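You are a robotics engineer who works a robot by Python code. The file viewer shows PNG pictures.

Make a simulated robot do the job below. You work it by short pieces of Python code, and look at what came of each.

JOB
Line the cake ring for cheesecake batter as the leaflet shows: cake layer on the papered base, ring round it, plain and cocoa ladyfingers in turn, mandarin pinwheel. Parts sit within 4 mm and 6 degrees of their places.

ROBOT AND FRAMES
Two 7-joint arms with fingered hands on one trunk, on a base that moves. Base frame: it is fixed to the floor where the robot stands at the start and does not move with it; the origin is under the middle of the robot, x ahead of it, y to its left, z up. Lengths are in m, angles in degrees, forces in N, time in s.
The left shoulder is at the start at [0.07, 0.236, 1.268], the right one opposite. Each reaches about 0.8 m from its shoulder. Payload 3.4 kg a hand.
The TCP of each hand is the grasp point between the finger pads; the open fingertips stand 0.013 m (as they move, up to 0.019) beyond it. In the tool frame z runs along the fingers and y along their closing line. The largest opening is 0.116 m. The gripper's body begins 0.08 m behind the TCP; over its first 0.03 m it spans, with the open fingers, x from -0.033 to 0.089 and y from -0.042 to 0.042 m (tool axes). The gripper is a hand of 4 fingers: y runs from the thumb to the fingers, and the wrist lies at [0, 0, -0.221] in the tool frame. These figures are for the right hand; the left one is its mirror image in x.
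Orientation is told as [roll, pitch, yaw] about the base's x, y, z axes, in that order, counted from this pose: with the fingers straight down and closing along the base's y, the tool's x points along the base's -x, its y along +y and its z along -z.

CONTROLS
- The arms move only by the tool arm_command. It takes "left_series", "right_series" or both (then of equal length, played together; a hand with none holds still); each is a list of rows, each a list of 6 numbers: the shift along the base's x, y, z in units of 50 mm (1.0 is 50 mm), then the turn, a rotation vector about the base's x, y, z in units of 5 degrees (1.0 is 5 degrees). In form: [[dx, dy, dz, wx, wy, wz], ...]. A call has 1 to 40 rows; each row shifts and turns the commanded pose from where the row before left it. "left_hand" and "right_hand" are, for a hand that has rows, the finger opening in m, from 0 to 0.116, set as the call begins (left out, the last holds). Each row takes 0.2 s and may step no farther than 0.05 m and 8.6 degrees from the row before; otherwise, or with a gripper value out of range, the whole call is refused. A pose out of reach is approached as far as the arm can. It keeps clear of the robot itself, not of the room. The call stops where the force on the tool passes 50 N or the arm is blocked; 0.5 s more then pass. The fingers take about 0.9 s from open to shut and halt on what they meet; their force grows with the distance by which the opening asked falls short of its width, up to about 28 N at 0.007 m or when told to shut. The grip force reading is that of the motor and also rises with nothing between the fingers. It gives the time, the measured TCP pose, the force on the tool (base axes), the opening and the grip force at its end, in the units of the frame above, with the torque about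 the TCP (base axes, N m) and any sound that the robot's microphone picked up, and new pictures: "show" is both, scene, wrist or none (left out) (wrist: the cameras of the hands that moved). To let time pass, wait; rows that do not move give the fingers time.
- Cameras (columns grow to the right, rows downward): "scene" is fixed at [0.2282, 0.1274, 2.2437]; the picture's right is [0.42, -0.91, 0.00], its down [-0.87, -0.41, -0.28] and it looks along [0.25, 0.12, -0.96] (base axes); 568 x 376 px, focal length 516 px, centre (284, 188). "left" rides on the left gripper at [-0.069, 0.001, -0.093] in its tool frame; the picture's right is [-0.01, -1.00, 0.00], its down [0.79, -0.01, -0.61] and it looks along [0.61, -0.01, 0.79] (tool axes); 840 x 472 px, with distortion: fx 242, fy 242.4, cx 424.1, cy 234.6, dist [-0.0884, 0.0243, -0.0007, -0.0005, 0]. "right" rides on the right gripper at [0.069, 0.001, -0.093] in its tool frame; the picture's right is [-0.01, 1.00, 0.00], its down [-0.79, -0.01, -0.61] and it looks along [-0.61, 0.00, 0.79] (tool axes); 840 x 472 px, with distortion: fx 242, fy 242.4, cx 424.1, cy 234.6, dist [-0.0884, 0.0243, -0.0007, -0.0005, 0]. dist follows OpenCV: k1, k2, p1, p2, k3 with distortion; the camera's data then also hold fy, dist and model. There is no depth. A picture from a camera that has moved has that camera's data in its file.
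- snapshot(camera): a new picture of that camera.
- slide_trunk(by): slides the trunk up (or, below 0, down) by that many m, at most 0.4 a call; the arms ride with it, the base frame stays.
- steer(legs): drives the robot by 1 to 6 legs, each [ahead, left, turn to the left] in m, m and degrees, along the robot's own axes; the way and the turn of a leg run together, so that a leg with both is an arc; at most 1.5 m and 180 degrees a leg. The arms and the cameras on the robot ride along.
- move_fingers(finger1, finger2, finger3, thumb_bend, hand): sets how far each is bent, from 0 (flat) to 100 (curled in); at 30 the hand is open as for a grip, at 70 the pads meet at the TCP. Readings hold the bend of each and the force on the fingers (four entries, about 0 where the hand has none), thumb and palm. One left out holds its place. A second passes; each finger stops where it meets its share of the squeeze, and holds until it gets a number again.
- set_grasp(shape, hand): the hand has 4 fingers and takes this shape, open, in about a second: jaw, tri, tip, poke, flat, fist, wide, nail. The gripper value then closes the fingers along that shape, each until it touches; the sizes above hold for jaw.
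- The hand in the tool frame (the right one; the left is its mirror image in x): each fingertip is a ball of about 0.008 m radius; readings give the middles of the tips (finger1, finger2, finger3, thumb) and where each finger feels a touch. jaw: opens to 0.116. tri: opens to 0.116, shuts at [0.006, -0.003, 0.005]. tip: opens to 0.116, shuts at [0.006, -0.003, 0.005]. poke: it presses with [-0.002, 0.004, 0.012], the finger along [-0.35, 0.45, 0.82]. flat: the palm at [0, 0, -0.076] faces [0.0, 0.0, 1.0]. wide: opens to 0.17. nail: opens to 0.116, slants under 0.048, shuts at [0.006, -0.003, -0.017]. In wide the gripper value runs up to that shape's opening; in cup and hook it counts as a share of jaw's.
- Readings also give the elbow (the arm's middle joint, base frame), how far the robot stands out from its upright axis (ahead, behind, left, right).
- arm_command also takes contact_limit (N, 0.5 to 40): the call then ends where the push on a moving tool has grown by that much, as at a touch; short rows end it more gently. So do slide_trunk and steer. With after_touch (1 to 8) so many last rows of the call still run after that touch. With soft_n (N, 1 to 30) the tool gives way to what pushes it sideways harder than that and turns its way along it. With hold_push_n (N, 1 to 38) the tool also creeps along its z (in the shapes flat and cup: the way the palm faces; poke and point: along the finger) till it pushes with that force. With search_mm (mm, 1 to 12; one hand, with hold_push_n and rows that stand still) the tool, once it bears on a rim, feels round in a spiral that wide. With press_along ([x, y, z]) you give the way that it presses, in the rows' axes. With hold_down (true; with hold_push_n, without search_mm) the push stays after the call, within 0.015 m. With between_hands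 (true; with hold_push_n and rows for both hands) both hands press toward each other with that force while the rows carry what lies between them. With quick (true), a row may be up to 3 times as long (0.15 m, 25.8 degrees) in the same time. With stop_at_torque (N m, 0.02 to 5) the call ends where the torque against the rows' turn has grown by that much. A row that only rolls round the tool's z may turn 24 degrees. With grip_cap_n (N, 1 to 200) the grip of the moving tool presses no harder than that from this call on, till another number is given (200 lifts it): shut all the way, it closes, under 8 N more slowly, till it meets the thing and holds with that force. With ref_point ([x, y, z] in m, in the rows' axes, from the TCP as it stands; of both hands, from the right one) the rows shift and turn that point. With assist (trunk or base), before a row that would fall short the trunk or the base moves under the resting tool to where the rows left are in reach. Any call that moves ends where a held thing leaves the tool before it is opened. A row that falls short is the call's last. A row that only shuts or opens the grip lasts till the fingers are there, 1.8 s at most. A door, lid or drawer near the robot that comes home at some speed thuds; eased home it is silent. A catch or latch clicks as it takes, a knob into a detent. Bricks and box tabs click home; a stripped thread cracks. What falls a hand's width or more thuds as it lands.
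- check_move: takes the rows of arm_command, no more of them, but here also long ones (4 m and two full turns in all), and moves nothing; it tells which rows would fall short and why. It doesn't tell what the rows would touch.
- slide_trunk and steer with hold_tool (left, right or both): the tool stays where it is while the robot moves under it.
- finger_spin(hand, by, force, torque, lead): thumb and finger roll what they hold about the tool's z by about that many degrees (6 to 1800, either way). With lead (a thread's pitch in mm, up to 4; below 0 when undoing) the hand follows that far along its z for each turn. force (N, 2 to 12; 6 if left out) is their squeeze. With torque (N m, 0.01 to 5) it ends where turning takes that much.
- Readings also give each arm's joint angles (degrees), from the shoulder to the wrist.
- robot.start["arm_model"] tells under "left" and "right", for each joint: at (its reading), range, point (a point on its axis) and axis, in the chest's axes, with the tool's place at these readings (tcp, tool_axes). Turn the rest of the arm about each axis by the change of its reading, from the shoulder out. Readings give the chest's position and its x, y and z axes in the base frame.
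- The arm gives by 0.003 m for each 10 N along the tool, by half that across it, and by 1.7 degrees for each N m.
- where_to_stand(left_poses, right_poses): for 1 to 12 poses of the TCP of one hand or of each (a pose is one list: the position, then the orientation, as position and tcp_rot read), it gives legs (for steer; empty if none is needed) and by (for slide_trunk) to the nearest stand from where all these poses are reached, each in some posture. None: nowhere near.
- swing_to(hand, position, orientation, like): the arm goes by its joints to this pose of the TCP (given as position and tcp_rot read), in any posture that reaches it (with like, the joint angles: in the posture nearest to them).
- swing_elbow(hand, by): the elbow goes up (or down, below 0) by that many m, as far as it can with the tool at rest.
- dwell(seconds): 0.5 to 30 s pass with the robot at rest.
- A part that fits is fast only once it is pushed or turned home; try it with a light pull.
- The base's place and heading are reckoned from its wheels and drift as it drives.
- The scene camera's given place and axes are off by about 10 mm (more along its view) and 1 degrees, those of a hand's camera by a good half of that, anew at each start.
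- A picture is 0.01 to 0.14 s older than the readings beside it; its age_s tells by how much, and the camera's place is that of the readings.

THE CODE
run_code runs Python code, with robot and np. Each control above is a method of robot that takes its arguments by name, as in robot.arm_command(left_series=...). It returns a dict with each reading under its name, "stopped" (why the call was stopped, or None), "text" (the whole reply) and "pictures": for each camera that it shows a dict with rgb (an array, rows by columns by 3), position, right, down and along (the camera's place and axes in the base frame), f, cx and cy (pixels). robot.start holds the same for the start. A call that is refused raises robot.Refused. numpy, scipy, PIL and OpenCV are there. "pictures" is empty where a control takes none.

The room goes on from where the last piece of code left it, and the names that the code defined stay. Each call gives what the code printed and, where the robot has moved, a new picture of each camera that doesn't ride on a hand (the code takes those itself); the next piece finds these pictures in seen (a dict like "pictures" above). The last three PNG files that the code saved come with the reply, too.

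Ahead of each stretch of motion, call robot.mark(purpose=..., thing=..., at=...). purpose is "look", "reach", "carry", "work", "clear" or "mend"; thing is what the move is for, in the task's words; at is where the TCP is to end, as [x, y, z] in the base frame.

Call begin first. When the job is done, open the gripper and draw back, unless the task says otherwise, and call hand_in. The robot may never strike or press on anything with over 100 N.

Request:
begin()

```text
The code runs in /workdir/runs/start0.
time_s: 0.0
left_position: [0.3998, 0.3036, 1.2092]
left_tcp_rot: [0.0, 0.0, 0.1]
left_force: [0.4, 0.5, -0.2]
left_ft_torque: [-0.01, 0.0, 0.01]
left_finger_gap: 0.1159
left_grasp_force: 0.2
left_shape: jaw
left_bend: [30.0, 30.0, 30.0, 30.0]
left_finger forces: [0.1, 0.1, 0.1, 0.0, 0.0, 0.0]
left_fingertips: [[-0.0191, 0.0658, 0.0057], [0.0187, 0.0657, 0.0049], [0.0189, -0.0658, 0.0045], [-0.0201, -0.0664, 0.0044]]
left_joint angles: [-14.0, 123.4, 30.3, 112.3, 124.6, -88.9, 125.0]
left_elbow: [0.1331, 0.4537, 1.4199]
right_position: [0.4103, -0.0241, 1.1313]
right_tcp_rot: [-0.2, 0.1, 0.1]
right_force: [0.7, 1.1, -0.1]
right_ft_torque: [0.0, -0.03, 0.0]
right_finger_gap: 0.116
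right_grasp_force: 0.0
right_shape: jaw
right_bend: [30.0, 30.0, 30.0, 30.0]
right_finger forces: [0.0, 0.1, 0.0, 0.0, 0.0, 0.1]
right_fingertips: [[0.0189, 0.0655, 0.0049], [-0.0194, 0.0664, 0.0047], [-0.0187, -0.0661, 0.0055], [0.0185, -0.0663, 0.0047]]
right_joint angles: [82.5, 19.3, -67.2, 102.5, 87.1, -111.3, -8.8]
right_elbow: [0.3343, -0.2988, 1.2469]
trunk travel left (down, up): [-0.775, 0.165]
robot x, y, heading: [0.0016, -0.0005, -0.2]
stands out: [0.495, 0.263, 0.535, 0.364]
chest position: [0.0035, 0.0014, 1.2686]
chest axes: [[1.0, 0.0, -0.0025], [0.0, 1.0, -0.001], [0.0025, 0.001, 1.0]]
at 0 s; pictures: scene
```

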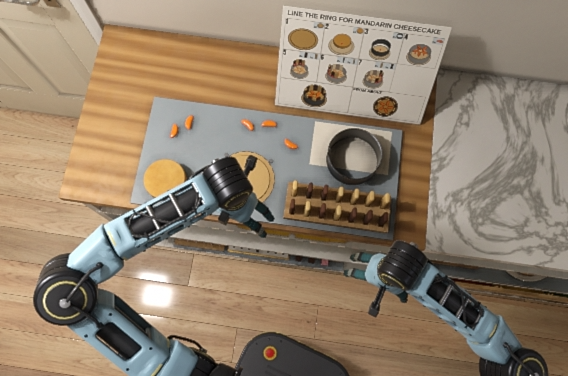

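```python
from PIL import Image
import json
print({k:(v if k not in('pictures','text','arm_model') else '...') for k,v in robot.start.items()})
print(robot.start['arm_model'])
P={}
for c in ['scene','left','right']:
    r=robot.snapshot(camera=c)
    print(r.keys())
    p=r['pictures'][c]; P[c]=p
    print({k:v for k,v in p.items() if k!='rgb'})
    im=Image.fromarray(p['rgb'])
    if c=='scene': im=im.resize((568*3,376*3),Image.LANCZOS)
    else: im=im.resize((840*2,472*2),Image.LANCZOS)
    im.save(f'{c}0.png')
```

```text
{'stopped': None, 'text': '...', 'time_s': 0.0, 'left_position': [0.3998, 0.3036, 1.2092], 'left_tcp_rot': [0.0, 0.0, 0.1], 'left_force': [0.4, 0.5, -0.2], 'left_ft_torque': [-0.01, 0.0, 0.01], 'left_finger_gap': 0.1159, 'left_grasp_force': 0.2, 'left_shape': 'jaw', 'left_bend': [30.0, 30.0, 30.0, 30.0], 'left_finger forces': [0.1, 0.1, 0.1, 0.0, 0.0, 0.0], 'left_fingertips': [[-0.0191, 0.0658, 0.0057], [0.0187, 0.0657, 0.0049], [0.0189, -0.0658, 0.0045], [-0.0201, -0.0664, 0.0044]], 'left_joint angles': [-14.0, 123.4, 30.3, 112.3, 124.6, -88.9, 125.0], 'left_elbow': [0.1331, 0.4537, 1.4199], 'right_position': [0.4103, -0.0241, 1.1313], 'right_tcp_rot': [-0.2, 0.1, 0.1], 'right_force': [0.7, 1.1, -0.1], 'right_ft_torque': [0.0, -0.03, 0.0], 'right_finger_gap': 0.116, 'right_grasp_force': 0.0, 'right_shape': 'jaw', 'right_bend': [30.0, 30.0, 30.0, 30.0], 'right_finger forces': [0.0, 0.1, 0.0, 0.0, 0.0, 0.1], 'right_fingertips': [[0.0189, 0.0655, 0.0049], [-0.0194, 0.0664, 0.0047], [-0.0187, -0.0661, 0.0055], [0.0185, -0.0663, 0.0047]], 'right_joint angles': [82.5, 19.3, -67.2, 102.5, 87.1, -111.3, -8.8], 'right_elbow': [0.3343, -0.2988, 1.2469], 'trunk travel left (down, up)': [-0.775, 0.165], 'robot x, y, heading': [0.0016, -0.0005, -0.2], 'stands out':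 [0.495, 0.263, 0.535, 0.364], 'chest position': [0.0035, 0.0014, 1.2686], 'chest axes': [[1.0, 0.0, -0.0025], [0.0, 1.0, -0.001], [0.0025, 0.001, 1.0]], 'pictures': '...', 'arm_model': '...'}
{'left': {'at': [-14.02, 123.38, 30.26, 112.28, 124.62, -88.87, 125.05], 'range': [[-66.0, 170.0], [-23.0, 147.0], [-147.0, 147.0], [2.0, 144.0], [-164.0, 164.0], [-115.0, 115.0], [-172.0, 172.0]], 'point': [[0.0668, 0.1679, 0.0004], [0.0668, 0.2348, 0.0005], [0.0777, 0.3033, 0.0444], [0.1299, 0.4551, 0.1526], [0.2231, 0.4186, 0.1673], [0.3922, 0.3003, 0.1639], [0.3925, 0.3004, 0.1089]], 'axis': [[0.0, -1.0, -0.001], [0.9708, 0.0002, -0.2399], [-0.132, -0.8345, -0.5349], [0.3162, 0.476, -0.8206], [-0.8193, 0.5731, 0.0167], [-0.5732, -0.8194, -0.0038], [-0.0045, -0.0014, 1.0]], 'slides': [False, False, False, False, False, False, False], 'tcp': [0.3932, 0.3006, -0.0576], 'tool_axes': [[-1.0, -0.0013, -0.0045], [-0.0013, 1.0, 0.0014], [0.0045, 0.0014, -1.0]]}, 'right': {'at': [82.53, 19.3, -67.18, 102.53, 87.07, -111.32, -8.82], 'range': [[-66.0, 170.0], [-23.0, 147.0], [-147.0, 147.0], [2.0, 144.0], [-164.0, 164.0], [-115.0, 115.0], [-172.0, 172.0]], 'point': [[0.0668, -0.1705, 0.0001], [0.0668, -0.2374, 0.0], [0.1436, -0.2645, -0.0099], [0.3329, -0.3028, -0.0231], [0.3749, -0.2172, 0.0111], [0.4039, -0.0273, 0.0864], [0.4041, -0.0272, 0.0314]], 'axis': [[0.0, -1.0, -0.001], [-0.1276, 0.001, -0.9918], [0.9361, -0.3304, -0.1207], [-0.0096, -0.367, 0.9302], [0.1402, 0.9205, 0.3646], [0.9883, -0.1525, 0.0049], [0.005, 0.0004, -1.0]], 'slides': [False, False, False, False, False, False, False], 'tcp': [0.405, -0.0272, -0.135], 'tool_axes': [[-1.0, -0.0008, -0.005], [-0.0008, 1.0, 0.0004], [0.005, 0.0004, -1.0]]}}
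dict_keys(['stopped', 'text', 'taken', 'pictures'])
{'position': array([0.2282, 0.1274, 2.2437]), 'right': array([ 0.4235, -0.9059,  0.    ]), 'down': array([-0.8695, -0.4065, -0.2804]), 'along': array([ 0.254 ,  0.1188, -0.9599]), 'f': 516.5, 'cx': 284.0, 'cy': 188.0, 'age_s': 0.021}
dict_keys(['stopped', 'text', 'taken', 'pictures'])
{'position': array([0.4686, 0.3041, 1.3019]), 'right': array([ 0.0102, -0.9999, -0.    ]), 'down': array([-0.7943, -0.0082,  0.6075]), 'along': array([-0.6075, -0.0061, -0.7943]), 'f': 242.0, 'cx': 424.1, 'cy': 234.6, 'fy': 242.4, 'dist': array([-0.0884,  0.0243, -0.0007, -0.0005,  0.    ]), 'model': 'radial', 'age_s': 0.045}
dict_keys(['stopped', 'text', 'taken', 'pictures'])
{'position': array([ 0.3414, -0.0234,  1.2236]), 'right': array([ 7.1e-03,  1.0e+00, -3.0e-04]), 'down': array([ 0.7945, -0.0055,  0.6072]), 'along': array([ 0.6072, -0.0045, -0.7946]), 'f': 242.0, 'cx': 424.1, 'cy': 234.6, 'fy': 242.4, 'dist': array([-0.0884,  0.0243, -0.0007, -0.0005,  0.    ]), 'model': 'radial', 'age_s': 0.033}
at 0 s; pictures: scene0.png, left0.png, right0.png
```

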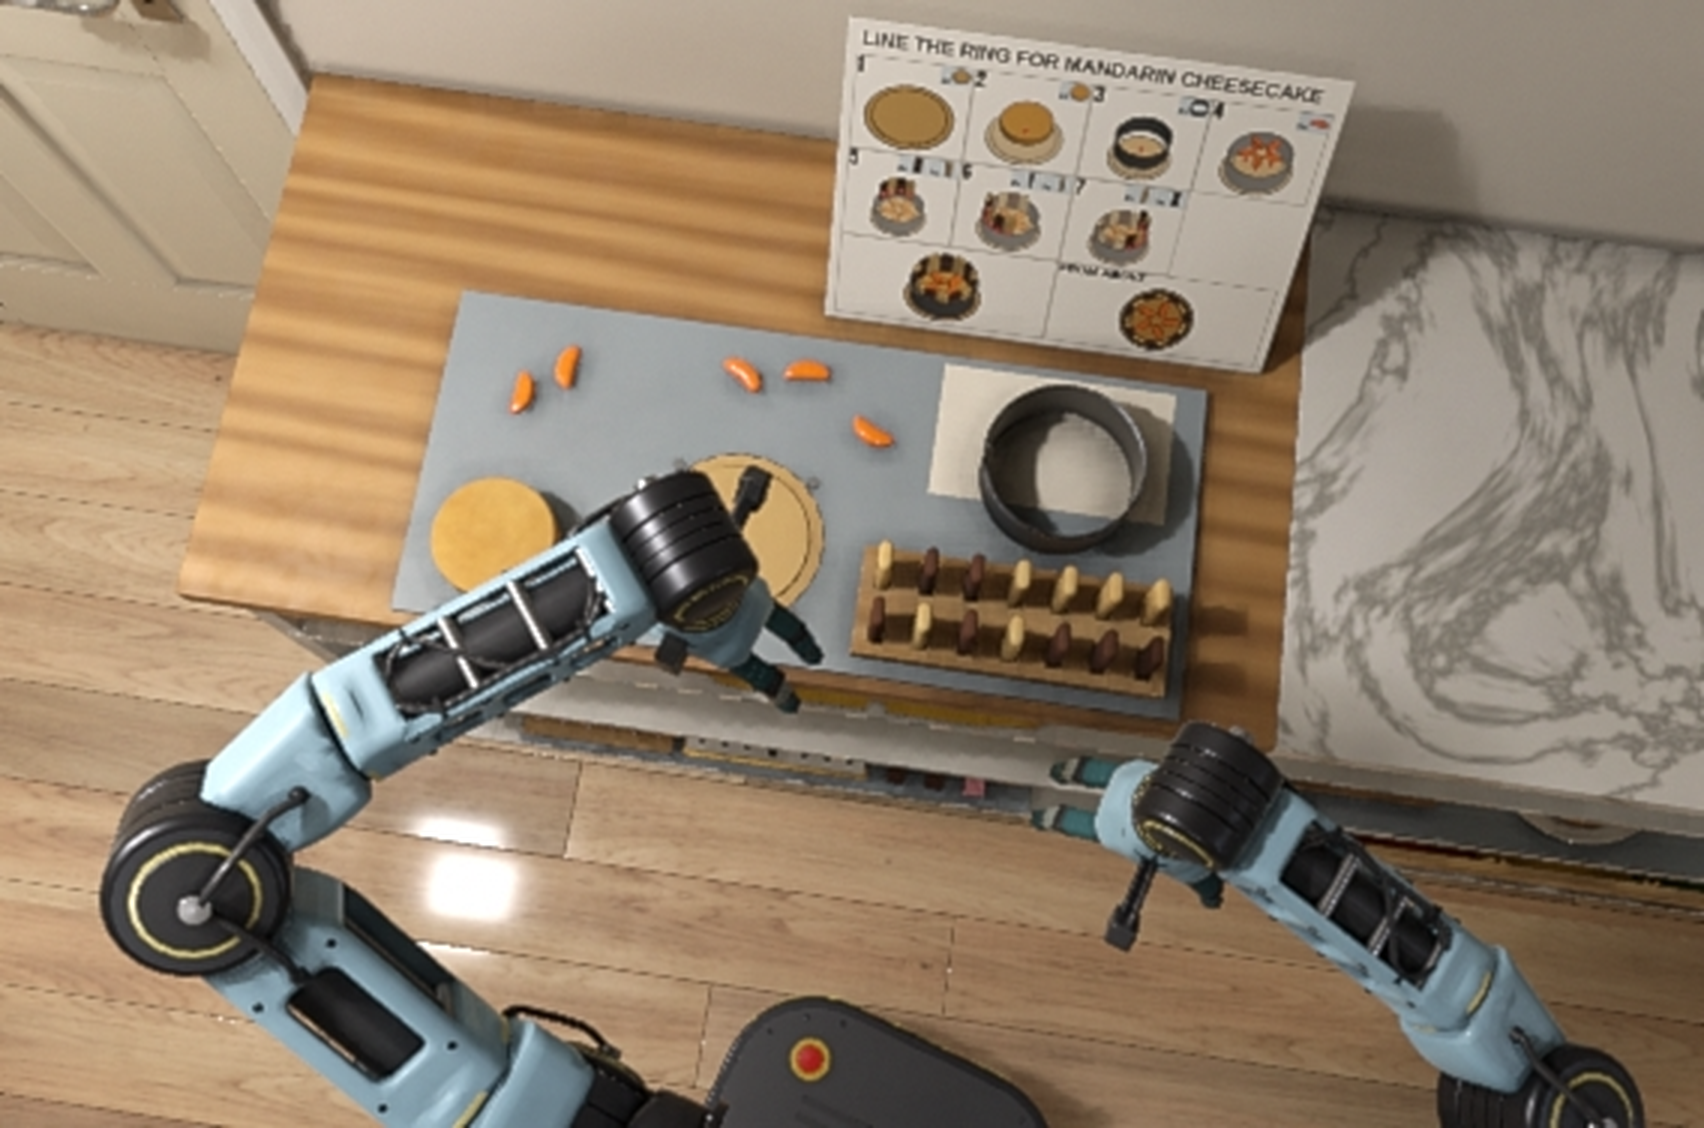

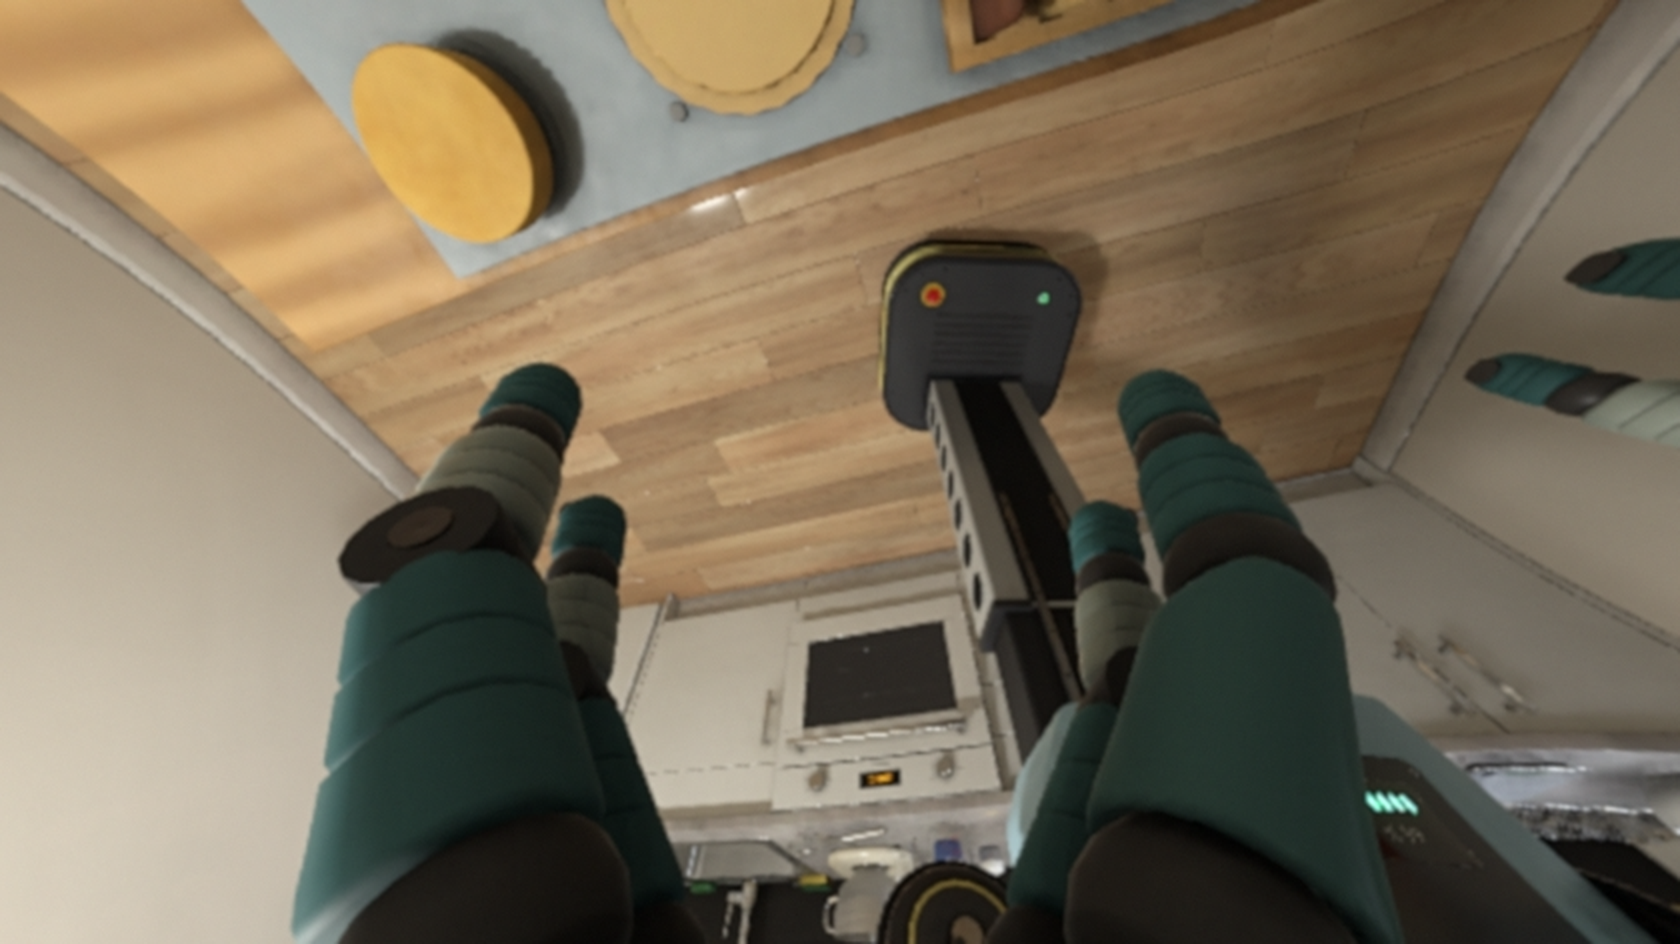

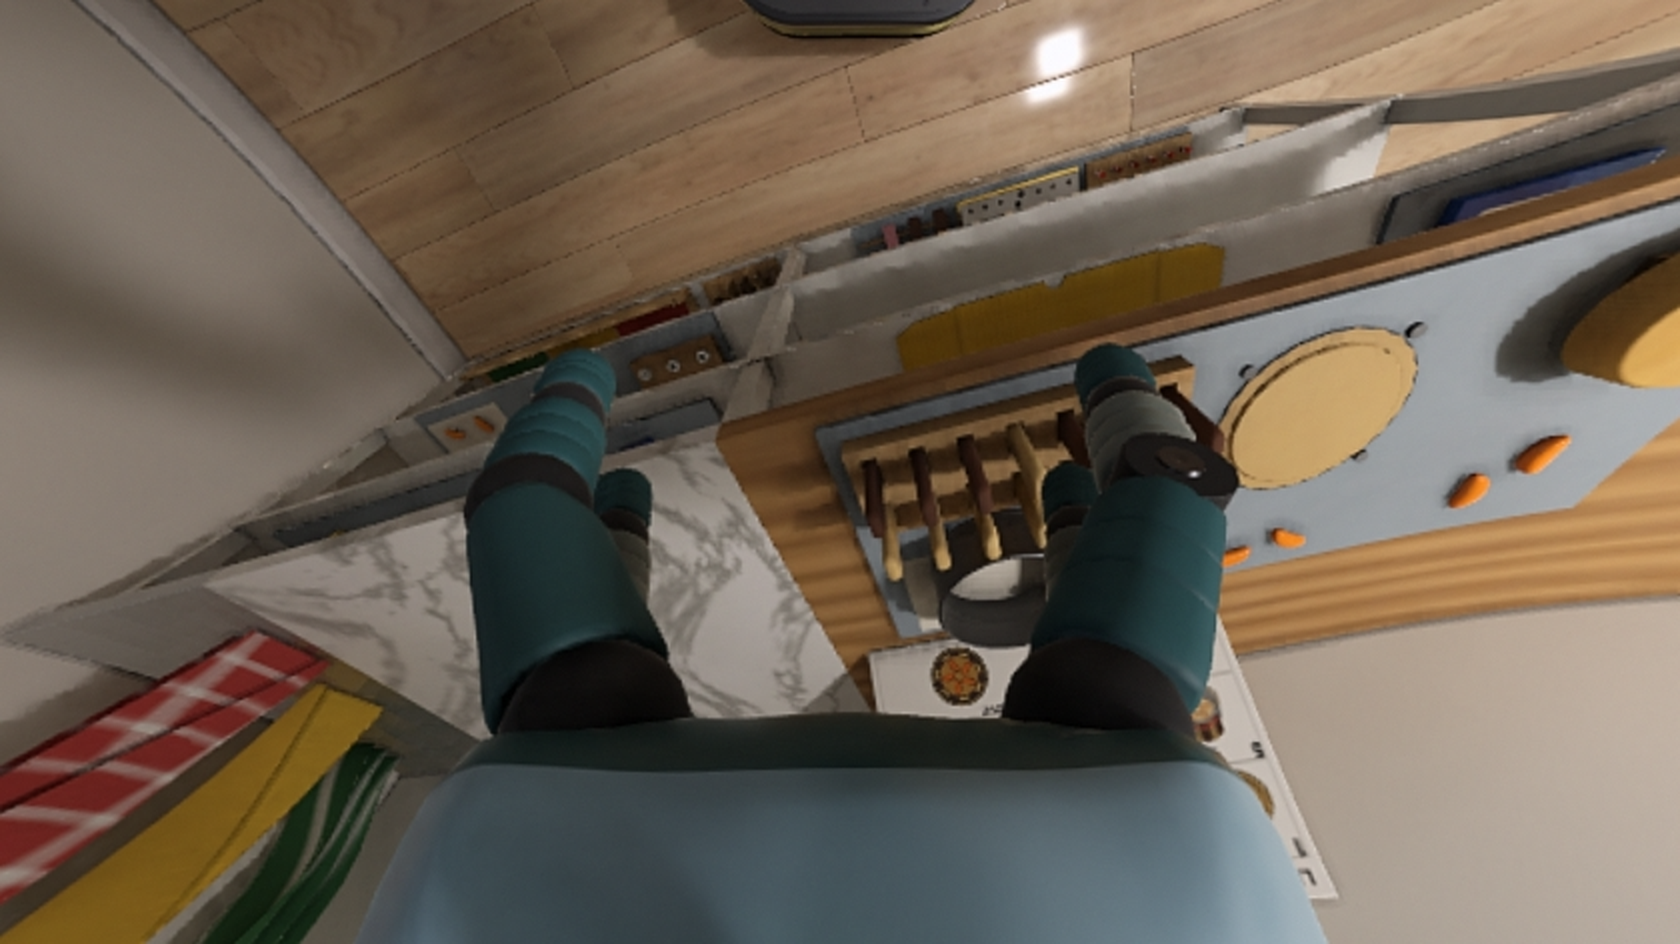

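```python
import cv2
from scipy.spatial.transform import Rotation as Rot
def K_of(p): return np.array([[p['f'],0,p['cx']],[0,p.get('fy',p['f']),p['cy']],[0,0,1.]])
def D_of(p): return np.array(p.get('dist',np.zeros(5)),float)
def Rc(p): return np.array([p['right'],p['down'],p['along']],float).T
def ray(p,uv):
    uv=np.array(uv,float).reshape(-1,1,2)
    n=cv2.undistortPointsIter(uv,K_of(p),D_of(p),None,None,(3,100,1e-9)).reshape(-1,2)
    d=np.c_[n,np.ones(len(n))]@Rc(p).T
    return d/np.linalg.norm(d,axis=1,keepdims=True)
def onz(p,uv,z):
    d=ray(p,uv); o=np.array(p['position'])
    r=o+d*((z-o[2])/d[:,2:3])
    return r[0] if np.ndim(uv)==1 else r
def proj(p,X):
    X=np.array(X,float); one=X.ndim==1
    Xc=(X.reshape(-1,3)-p['position'])@Rc(p)
    uv,_=cv2.projectPoints(Xc,np.zeros(3),np.zeros(3),K_of(p),D_of(p))
    uv=uv.reshape(-1,2)
    return uv[0] if one else uv
def tri(obs):
    A=np.zeros((3,3));b=np.zeros(3)
    for p,uv in obs:
        d=ray(p,uv)[0];M=np.eye(3)-np.outer(d,d);A+=M;b+=M@p['position']
    X=np.linalg.solve(A,b)
    return X,[np.round(proj(p,X)-uv,1) for p,uv in obs]
def crop(p,box,s,name):
    im=Image.fromarray(p['rgb'] if isinstance(p,dict) else p).crop(box); im=im.resize((int(im.width*s),int(im.height*s)),Image.BICUBIC); im.save(name)
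np.set_printoptions(precision=4,suppress=True)
S=[robot.snapshot(camera='scene')['pictures']['scene']['rgb'].astype(float) for i in range(6)]
print(np.std(S,axis=0).mean())
avg=np.mean(S,axis=0).astype(np.uint8)
crop(avg,(270,0,460,130),8,'a.png')
crop(avg,(120,85,420,250),5.5,'b.png')
# mandarins
print(tri([(P['scene'],np.array([522,392])/3),(P['right'],np.array([1543,455])/2)]))
print(tri([(P['scene'],np.array([568,367])/3),(P['right'],np.array([1470,490])/2)]))
print(tri([(P['scene'],np.array([393,607])/3),(P['left'],np.array([459,277])/2)]))
print(tri([(P['scene'],np.array([1178,717])/3),(P['right'],np.array([816,430])/2)]))
print(tri([(P['scene'],np.array([463,291])/3),(P['right'],np.array([1573,506])/2)]))
print(tri([(P['left'],np.array([680,111])/2),(P['right'],np.array([1416,329])/2)]))
print(tri([(P['left'],np.array([855,44])/2),(P['right'],np.array([1247,372])/2)]))
```

```text
0.686333095549455
(array([0.6092, 0.6582, 0.8652]), [array([-1.3,  1.4]), array([-3.1,  2.4])])
(array([0.6528, 0.6307, 0.8644]), [array([-0.9,  0.9]), array([-1.7,  1.4])])
(array([0.3659, 0.6432, 0.8953]), [array([1.1, 3.8]), array([-7. , -3.9])])
(array([ 0.6012, -0.0459,  0.8166]), [array([4. , 1.3]), array([ 5.8, -0.8])])
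(array([0.6823, 0.7645, 0.8576]), [array([-1.,  1.]), array([-2.3,  1.4])])
(array([0.471 , 0.4272, 0.8754]), [array([ 0. , -0.2]), array([ 0.1, -0.1])])
(array([0.5082, 0.3002, 0.8798]), [array([-0.4,  0.9]), array([-0.5,  0.6])])
at 0 s; pictures: a.png, b.png
```

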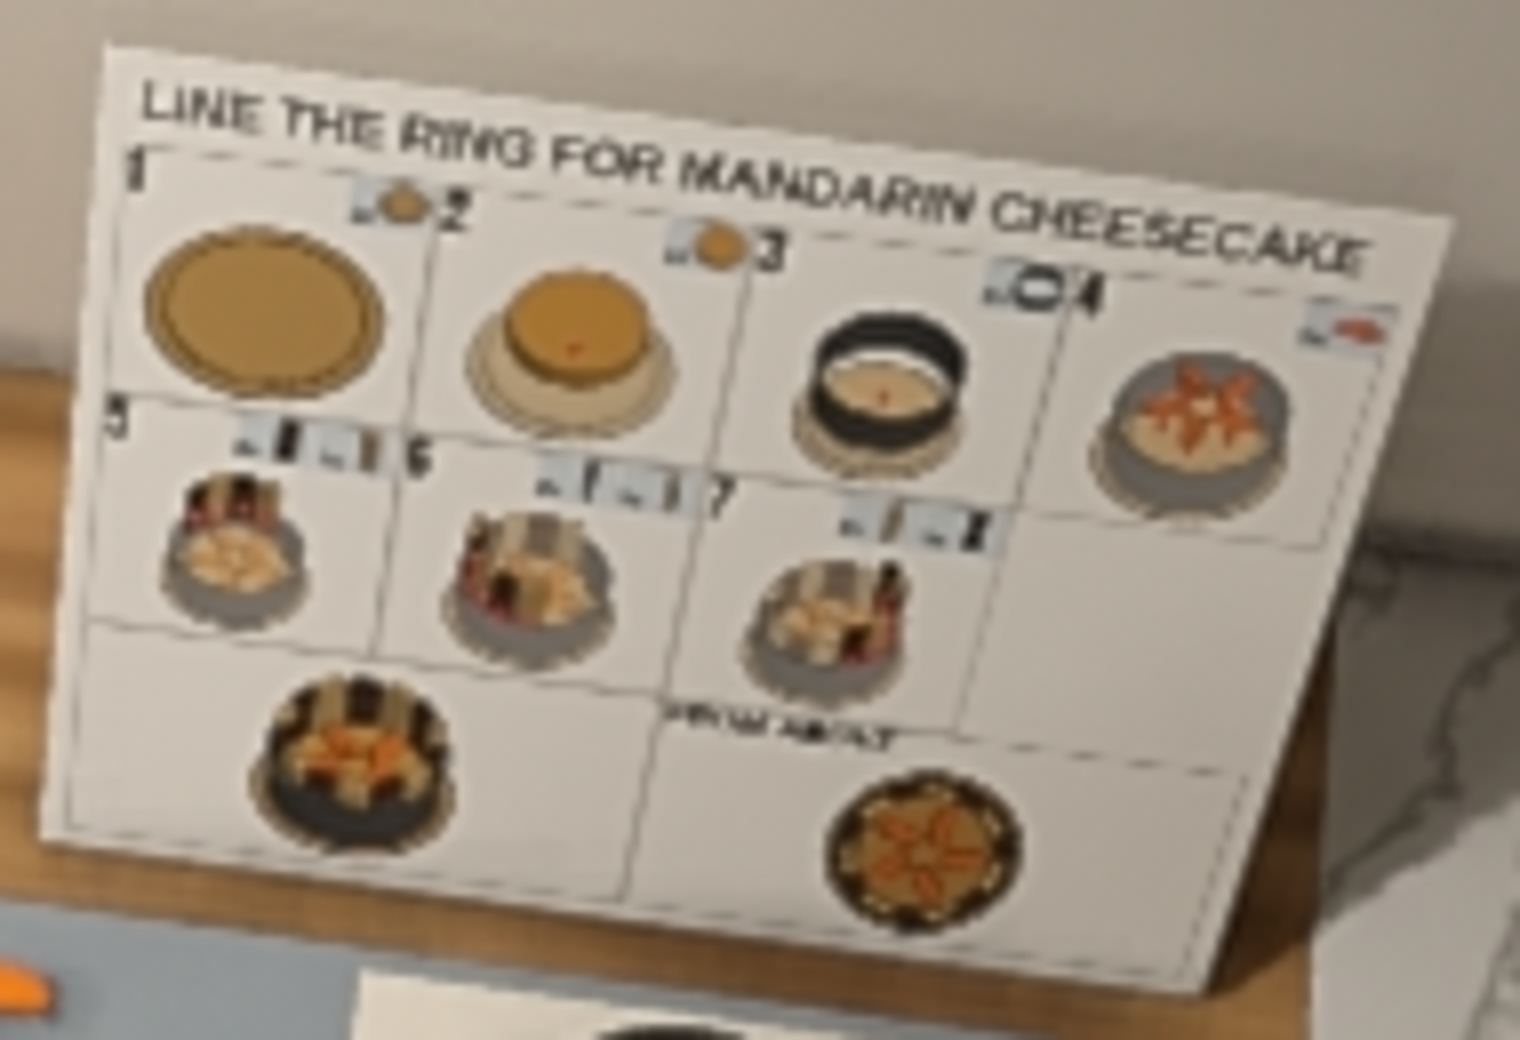

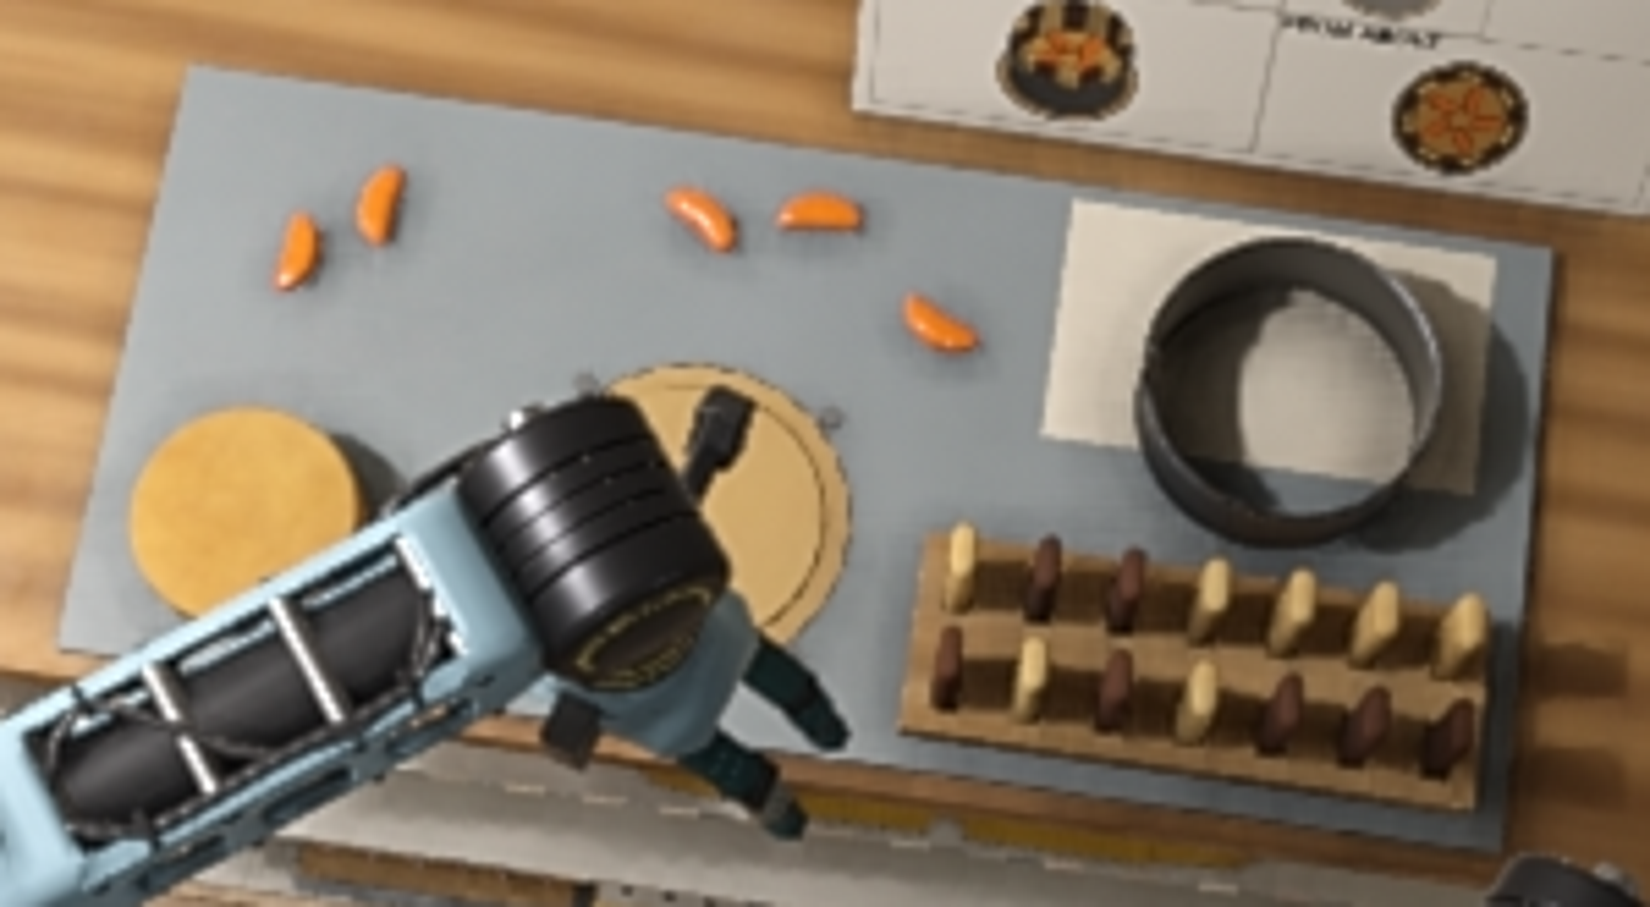

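```python
sc=P['scene']
def b2(u,v): return np.array([120+u/5.5-0.5,85+v/5.5-0.5])
Z=0.875
pts={'matFL':(62,648),'matBL':(190,65),'matBR':(1552,248),'matFR':(1500,850),'pinBL':(585,382),'pinBR':(830,418),
'm1':(298,250),'m2':(380,203),'m3':(703,217),'m4':(820,212),'m5':(940,325),'rackFL':(900,732),'rackFR':(1472,810)}
W={k:onz(sc,b2(*v),Z) for k,v in pts.items()}
for k,v in W.items(): print(k,v)
for a,b in [('matBL','matBR'),('matFL','matFR'),('matFL','matBL'),('matFR','matBR'),('pinBL','pinBR')]:
    d=W[b]-W[a]; print(a,b,np.linalg.norm(d),np.degrees(np.arctan2(d[1],d[0])))
print('cake',onz(sc,b2(245,518),Z+0.025),onz(sc,b2(131,518),Z+0.025),onz(sc,b2(359,518),Z+0.025))
print('ring',onz(sc,b2(1295,380),Z+0.05),onz(sc,b2(1145,380),Z+0.05),onz(sc,b2(1443,380),Z+0.05))
def a2(u,v): return np.array([270+u/8-0.5,v/8-0.5])
print('leaf', onz(sc,a2(42,838),Z),onz(sc,a2(1200,995),Z))
print(tri([(sc,a2(1200,995)),(P['right'],np.array([868,652])/2)]))
print(tri([(sc,a2(105,42)),(P['right'],np.array([1337,897])/2)]))
print(tri([(sc,a2(924,852)),(P['right'],np.array([959,676])/2)]))
crop(P['right'],(400,150,840,460),3.7,'a.png')
crop(P['left'],(150,0,650,160),3.3,'b.png')
```

```text
matFL [0.3757 0.6596 0.875 ]
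matBL [0.682  0.7573 0.875 ]
matBR [0.89  0.066 0.875]
matFR [ 0.5841 -0.0267  0.875 ]
pinBL [0.6115 0.4873 0.875 ]
pinBR [0.647  0.3653 0.875 ]
m1 [0.6134 0.6552 0.875 ]
m2 [0.6547 0.629  0.875 ]
m3 [0.719  0.4729 0.875 ]
m4 [0.7473 0.4189 0.875 ]
m5 [0.7167 0.3358 0.875 ]
rackFL [0.5136 0.2635 0.875 ]
rackFR [ 0.5968 -0.0069  0.875 ]
matBL matBR 0.721946211034451 -73.25652026861539
matFL matFR 0.717275296173577 -73.10647915089686
matFL matBL 0.3215852481664349 17.691154525365143
matFR matBR 0.31966357726701183 16.85916304449639
pinBL pinBR 0.12703880635362486 -73.77247431635612
cake [0.4693 0.601  0.9   ] [0.4454 0.6521 0.9   ] [0.4932 0.5498 0.9   ]
ring [0.7467 0.1574 0.925 ] [0.7154 0.2244 0.925 ] [0.7776 0.0913 0.925 ]
leaf [0.8081 0.4282 0.875 ] [0.9281 0.0262 0.875 ]
(array([0.9437, 0.012 , 0.8491]), [array([4.2, 1. ]), array([ 4.4, -0.9])])
(array([0.9588, 0.469 , 1.128 ]), [array([ 1.3, -0.4]), array([ 1.9, -0.7])])
(array([0.9332, 0.1273, 0.892 ]), [array([3.5, 0.2]), array([ 3.6, -1.2])])
at 0 s; pictures: a.png, b.png
```

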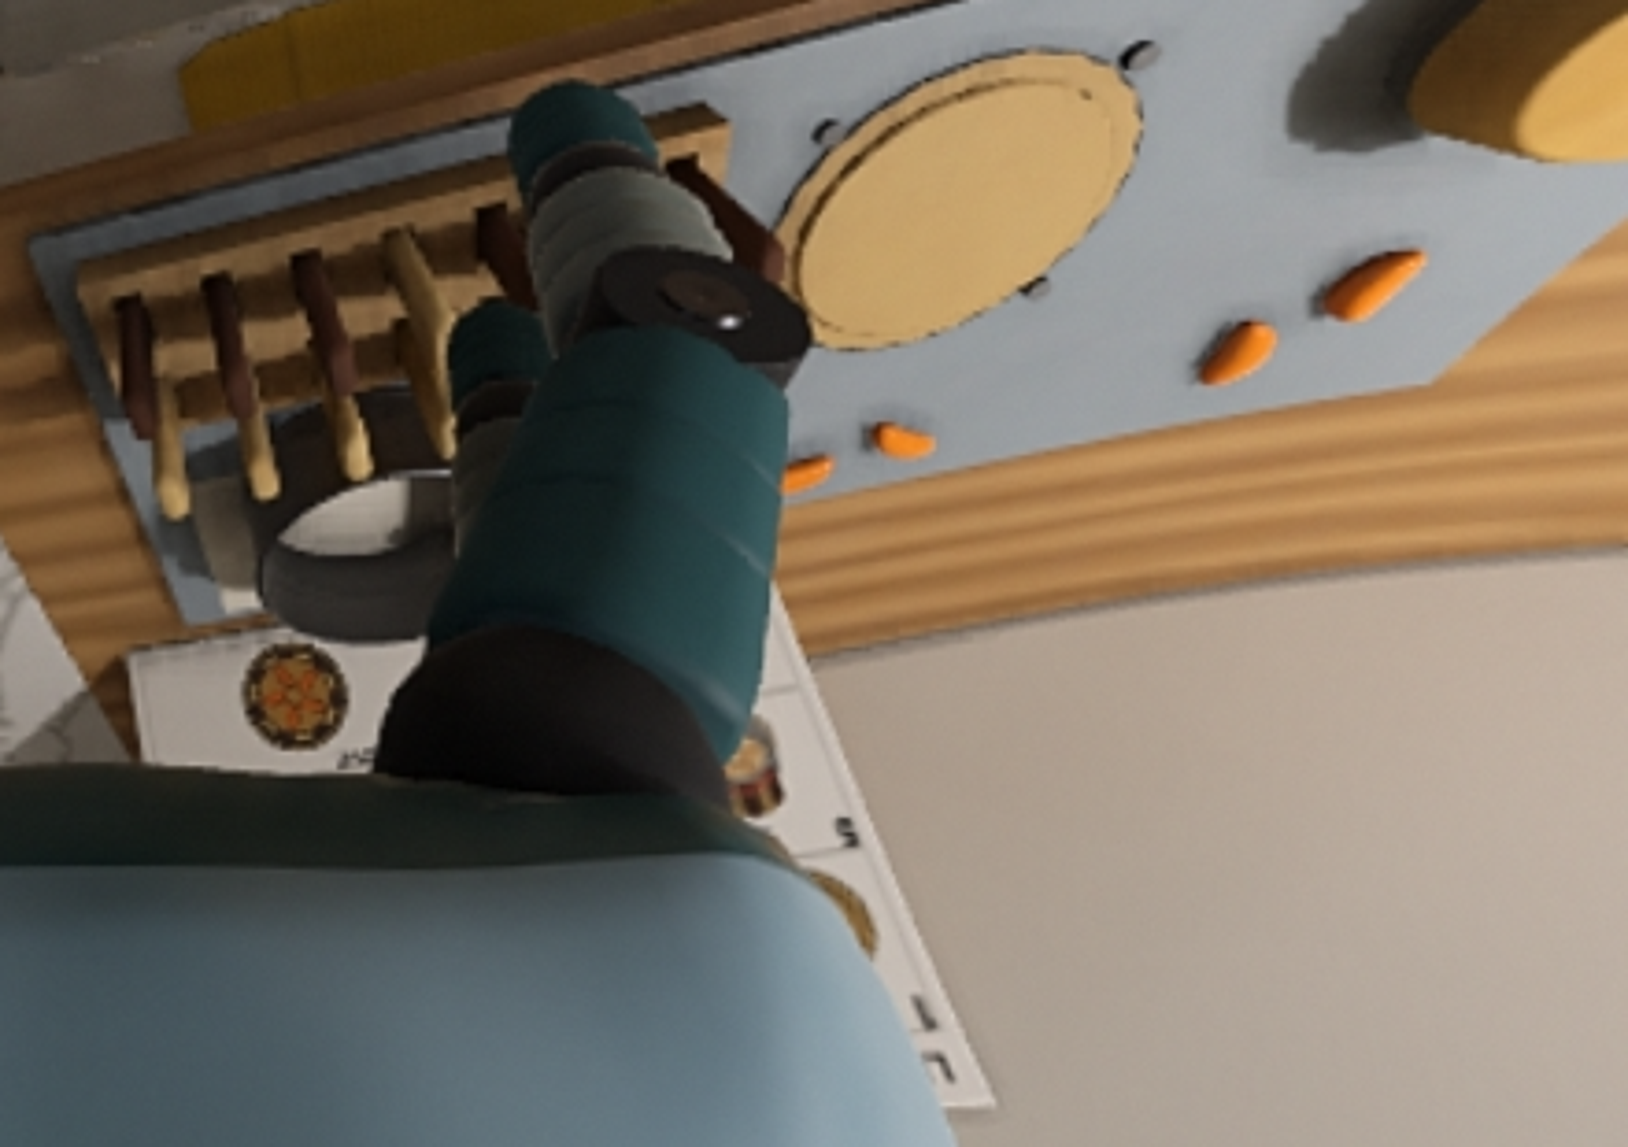

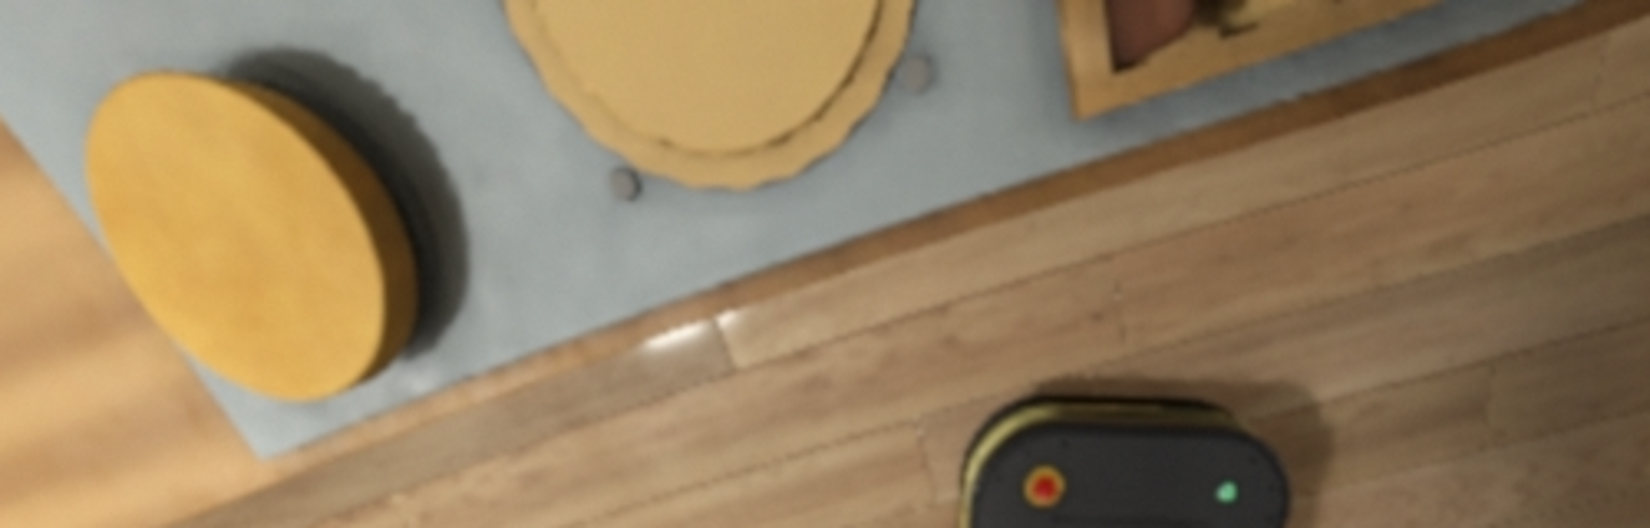

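```python
AM=robot.start['arm_model']
R0=np.diag([-1.,1,-1])
def rpy2R(r): return Rot.from_euler('xyz',r,degrees=True).as_matrix()@R0
def R2rpy(R): return Rot.from_matrix(R@R0.T).as_euler('xyz',degrees=True)
def fk(h,q,full=False):
    m=AM[h]; R=np.eye(3); t=np.zeros(3); pts=[];axs=[]
    for i in range(7):
        a=np.array(m['axis'][i]);a=a/np.linalg.norm(a);p=np.array(m['point'][i])
        pts.append(R@p+t);axs.append(R@a)
        Ri=Rot.from_rotvec(a*np.radians(q[i]-m['at'][i])).as_matrix()
        t=t+R@(p-Ri@p);R=R@Ri
    T=R@np.array(m['tcp'])+t; RT=R@np.array(m['tool_axes']).T
    return (T,RT,np.array(pts),np.array(axs)) if full else (T,RT)
def ik(h,pos,R,q0,it=60):
    q=np.array(q0,float);rg=np.array(AM[h]['range']);mid=rg.mean(1);half=(rg[:,1]-rg[:,0])/2
    for k in range(it):
        T,RT,pts,axs=fk(h,q,True)
        e=np.r_[pos-T,0.3*Rot.from_matrix(R@RT.T).as_rotvec()]
        J=np.r_[np.cross(axs,T-pts).T,0.3*axs.T]
        Ji=J.T@np.linalg.inv(J@J.T+1e-4*np.eye(6))
        g=-((q-mid)/half)**7*0.15
        dq=Ji@e+((np.eye(7)-Ji@J)@g if k<it-10 else 0)
        dq*=min(1,0.3/ (np.abs(dq).max()+1e-9))
        q=np.clip(q+np.degrees(dq),rg[:,0]+1,rg[:,1]-1)
    T,RT=fk(h,q)
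    return q,np.linalg.norm(pos-T)+0.3*np.linalg.norm(Rot.from_matrix(R@RT.T).as_rotvec())
for h in ['left','right']:
    T,RT,pts,axs=fk(h,AM[h]['at'],True);print(np.linalg.norm(pts[3]-pts[1]),np.linalg.norm(pts[5]-pts[3]),np.linalg.norm(pts[5]-T))
# robot base front
print(tri([(sc,np.array([810,1058])/3),(P['left'],np.array([932,294])/2)]))
print(onz(P['left'],np.array([985,240])/2,0.15),onz(P['left'],np.array([985,252])/2,0.3),onz(P['right'],np.array([860,37])/2,0.1))
print(onz(P['left'],np.array([882,340])/2,0.25),onz(P['left'],np.array([1080,310])/2,0.25))
th=np.radians(17);U=np.array([np.cos(th),np.sin(th),0]);V=np.array([-np.sin(th),np.cos(th),0])
for k,v in W.items(): print(k,round(v@U,3),round(v@V,3))
print('counter corner',[ (round(onz(sc,np.array(x)/3,0.872)@U,3),round(onz(sc,np.array(x)/3,0.872)@V,3)) for x in [(180,593),(1275,752),(313,72)]])
```

```text
0.2750420149722584 0.30478192203606824 0.2215024604829481
0.27499087257580024 0.30484668277676896 0.22140275517707544
(array([0.1707, 0.145 , 0.3558]), [array([ 2.4, -0.4]), array([-2. ,  1.2])])
[ 0.2365 -0.0051  0.15  ] [0.2442 0.0315 0.3   ] [ 0.223  -0.0012  0.1   ]
[0.0358 0.2225 0.25  ] [ 0.1169 -0.2184  0.25  ]
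matFL 0.552 0.521
matBL 0.874 0.525
matBR 0.87 -0.197
matFR 0.551 -0.196
pinBL 0.727 0.287
pinBR 0.726 0.16
m1 0.778 0.447
m2 0.81 0.41
m3 0.826 0.242
m4 0.837 0.182
m5 0.784 0.112
rackFL 0.568 0.102
rackFR 0.569 -0.181
counter corner [(np.float64(0.538), np.float64(0.718)), (np.float64(0.532), np.float64(-0.286)), (np.float64(1.091), np.float64(0.727))]
at 0 s; pictures: none, as the robot has not moved
```

```python
for uv in [(1230,107),(800,250),(470,360)]:
    X=onz(P['right'],np.array(uv)/2,0.0); print('foot',X@U,X@V)
def Ryaw(y,p=0): return rpy2R([0,p,y])
def reach(h,u,v,z,yaw,u0,v0,zc,q0,p=0):
    return ik(h,np.array([u-u0-0.0035,v-v0,z-zc]),Ryaw(yaw,p),q0)
for zc in [1.268,1.21,1.16]:
  u0,v0=0.24,0.28
  print('zc',zc)
  for h,name,u,v,z,yaws in [('right','ring',0.76,-0.068,0.91,[0]),('right','m4',0.837,0.182,0.885,[0]),('right','m3',0.826,0.242,0.885,[0]),('right','rackR',0.59,-0.16,0.94,[0]),('right','rackL',0.59,0.08,0.94,[0]),('right','base',0.66,0.222,0.94,[-90,0,90]),('right','baseHi',0.6,0.222,1.06,[0]),
        ('left','cake',0.624,0.437,0.89,[0,90]),('left','base',0.66,0.222,0.9,[0,90]),('left','m2',0.81,0.41,0.885,[90]),('left','m3',0.826,0.242,0.885,[90])]:
    for y in yaws:
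        q,e=reach(h,u,v,z,y,u0,v0,zc,AM[h]['at']);print(h,name,y,np.round(q),round(e,4),'elbow',np.round(fk(h,q,True)[2][3],2))
```

```text
foot 0.5319557088095148 0.6632242811205077
foot 0.5477388877612163 -0.3149240545295493
foot 0.5202319307375316 -1.309938364017948
zc 1.268
right ring 0 [ 64.  54. -77.  79.  77. -79. -66.] 0.0 elbow [ 0.23 -0.44 -0.07]
right m4 0 [ 70.   4. -81.  34.  72. -78. -59.] 0.0 elbow [ 0.33 -0.23 -0.09]
right m3 0 [ 70.  -7. -81.  25.  72. -77. -57.] 0.0 elbow [ 0.32 -0.17 -0.09]
right rackR 0 [ 49.  96. -71. 114.  84. -69. -69.] 0.0 elbow [ 0.07 -0.51  0.01]
right rackL 0 [ 63.  62. -84. 129.  69. -84. -23.] 0.0 elbow [ 0.2  -0.47 -0.07]
right base -90 [ 73.  28. -91. 102.  74. -85.  75.] 0.0 elbow [ 0.31 -0.34 -0.07]
right base 0 [ 75.  28. -92. 102.  75. -84. -15.] 0.0 elbow [ 0.31 -0.34 -0.07]
right base 90 [  77.   28.  -94.  102.   76.  -83. -105.] 0.0 elbow [ 0.31 -0.34 -0.06]
right baseHi 0 [ 97.  32. -94. 120.  95. -87.  -3.] 0.0 elbow [ 0.31 -0.36  0.03]
left cake 0 [-65. 146.  36. 116.  89. -44. 167.] 0.0799 elbow [0.29 0.37 0.08]
left cake 90 [-52. 146.   6. 125. 163.   7. 171.] 0.2057 elbow [0.26 0.38 0.12]
left base 0 [-65. 146.  57. 101.  95. -54. 171.] 0.383 elbow [0.29 0.37 0.09]
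left base 90 [-29. 146.  24. 132. 163.  22. 171.] 0.6698 elbow [0.2  0.38 0.19]
left m2 90 [-65. 146.   6.  87. 163. -21. 171.] 0.3065 elbow [0.29 0.38 0.07]
left m3 90 [-65. 146.   5.  98. 163.  -2. 171.] 0.4841 elbow [0.29 0.39 0.07]
zc 1.21
right ring 0 [ 72.  57. -79.  83.  81. -85. -65.] 0.0 elbow [ 0.23 -0.45 -0.05]
right m4 0 [ 76.   9. -83.  45.  77. -84. -54.] 0.0 elbow [ 0.33 -0.25 -0.06]
right m3 0 [ 76.  -0. -84.  40.  76. -83. -50.] 0.0 elbow [ 0.33 -0.21 -0.06]
right rackR 0 [ 53. 100. -66. 118.  89. -77. -71.] 0.0 elbow [ 0.06 -0.51  0.02]
right rackL 0 [ 74.  64. -84. 132.  79. -89. -22.] 0.0 elbow [ 0.21 -0.47 -0.04]
right base -90 [ 84.  29. -92. 105.  84. -87.  76.] 0.0 elbow [ 0.32 -0.35 -0.03]
right base 0 [ 85.  29. -93. 105.  84. -86. -13.] 0.0 elbow [ 0.32 -0.35 -0.02]
right base 90 [  86.   29.  -94.  105.   85.  -85. -103.] 0.0 elbow [ 0.32 -0.35 -0.02]
right baseHi 0 [107.  32. -93. 118. 106. -89.  -5.] 0.0 elbow [ 0.3  -0.36  0.07]
left cake 0 [-62. 145.  40. 120.  96. -50. 163.] 0.0 elbow [0.29 0.37 0.09]
left cake 90 [-37. 146.   8. 130. 163.  -1. 171.] 0.2445 elbow [0.23 0.38 0.17]
left base 0 [-65. 146.  62. 101. 101. -60. 171.] 0.3397 elbow [0.29 0.37 0.09]
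left base 90 [ 10. 146.  33. 143. 163.  12. 171.] 0.9046 elbow [0.05 0.37 0.24]
left m2 90 [-61. 146.   9.  89. 163. -26. 171.] 0.2824 elbow [0.28 0.38 0.09]
left m3 90 [-60. 146.   8.  99. 163.  -8. 171.] 0.4598 elbow [0.28 0.38 0.09]
zc 1.16
right ring 0 [ 80.  59. -81.  85.  85. -90. -64.] 0.0 elbow [ 0.23 -0.46 -0.02]
right m4 0 [ 82.  11. -85.  50.  82. -87. -52.] 0.0 elbow [ 0.34 -0.26 -0.04]
right m3 0 [ 82.   2. -86.  45.  82. -87. -48.] 0.0 elbow [ 0.34 -0.22 -0.04]
right rackR 0 [ 55. 101. -59. 119.  94. -84. -71.] 0.0 elbow [ 0.05 -0.51  0.03]
right rackL 0 [ 85.  65. -85. 133.  89. -92. -21.] 0.0 elbow [ 0.21 -0.47 -0.01]
right base -90 [ 93.  29. -93. 106.  92. -88.  77.] 0.0 elbow [ 0.32 -0.35  0.01]
right base 0 [ 94.  29. -94. 106.  93. -87. -13.] 0.0 elbow [ 0.32 -0.35  0.02]
right base 90 [  94.   29.  -94.  106.   93.  -87. -103.] 0.0 elbow [ 0.32 -0.35  0.02]
right baseHi 0 [115.  31. -92. 114. 114. -91.  -7.] 0.0 elbow [ 0.29 -0.36  0.1 ]
left cake 0 [-54. 143.  42. 123. 103. -55. 159.] 0.0 elbow [0.27 0.38 0.12]
left cake 90 [-25. 146.  10. 132. 163. -11. 171.] 0.2762 elbow [0.19 0.38 0.2 ]
left base 0 [-65. 146.  67. 100. 105. -66. 171.] 0.3109 elbow [0.29 0.37 0.09]
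left base 90 [ 24. 146.  39. 143. 163.  -3. 171.] 0.9174 elbow [-0.01  0.37  0.23]
left m2 90 [-54. 146.  11.  90. 163. -32. 171.] 0.2703 elbow [0.27 0.38 0.11]
left m3 90 [-54. 146.  11.  97. 163. -15. 171.] 0.4499 elbow [0.27 0.38 0.11]
at 0 s; pictures: none, as the robot has not moved
```

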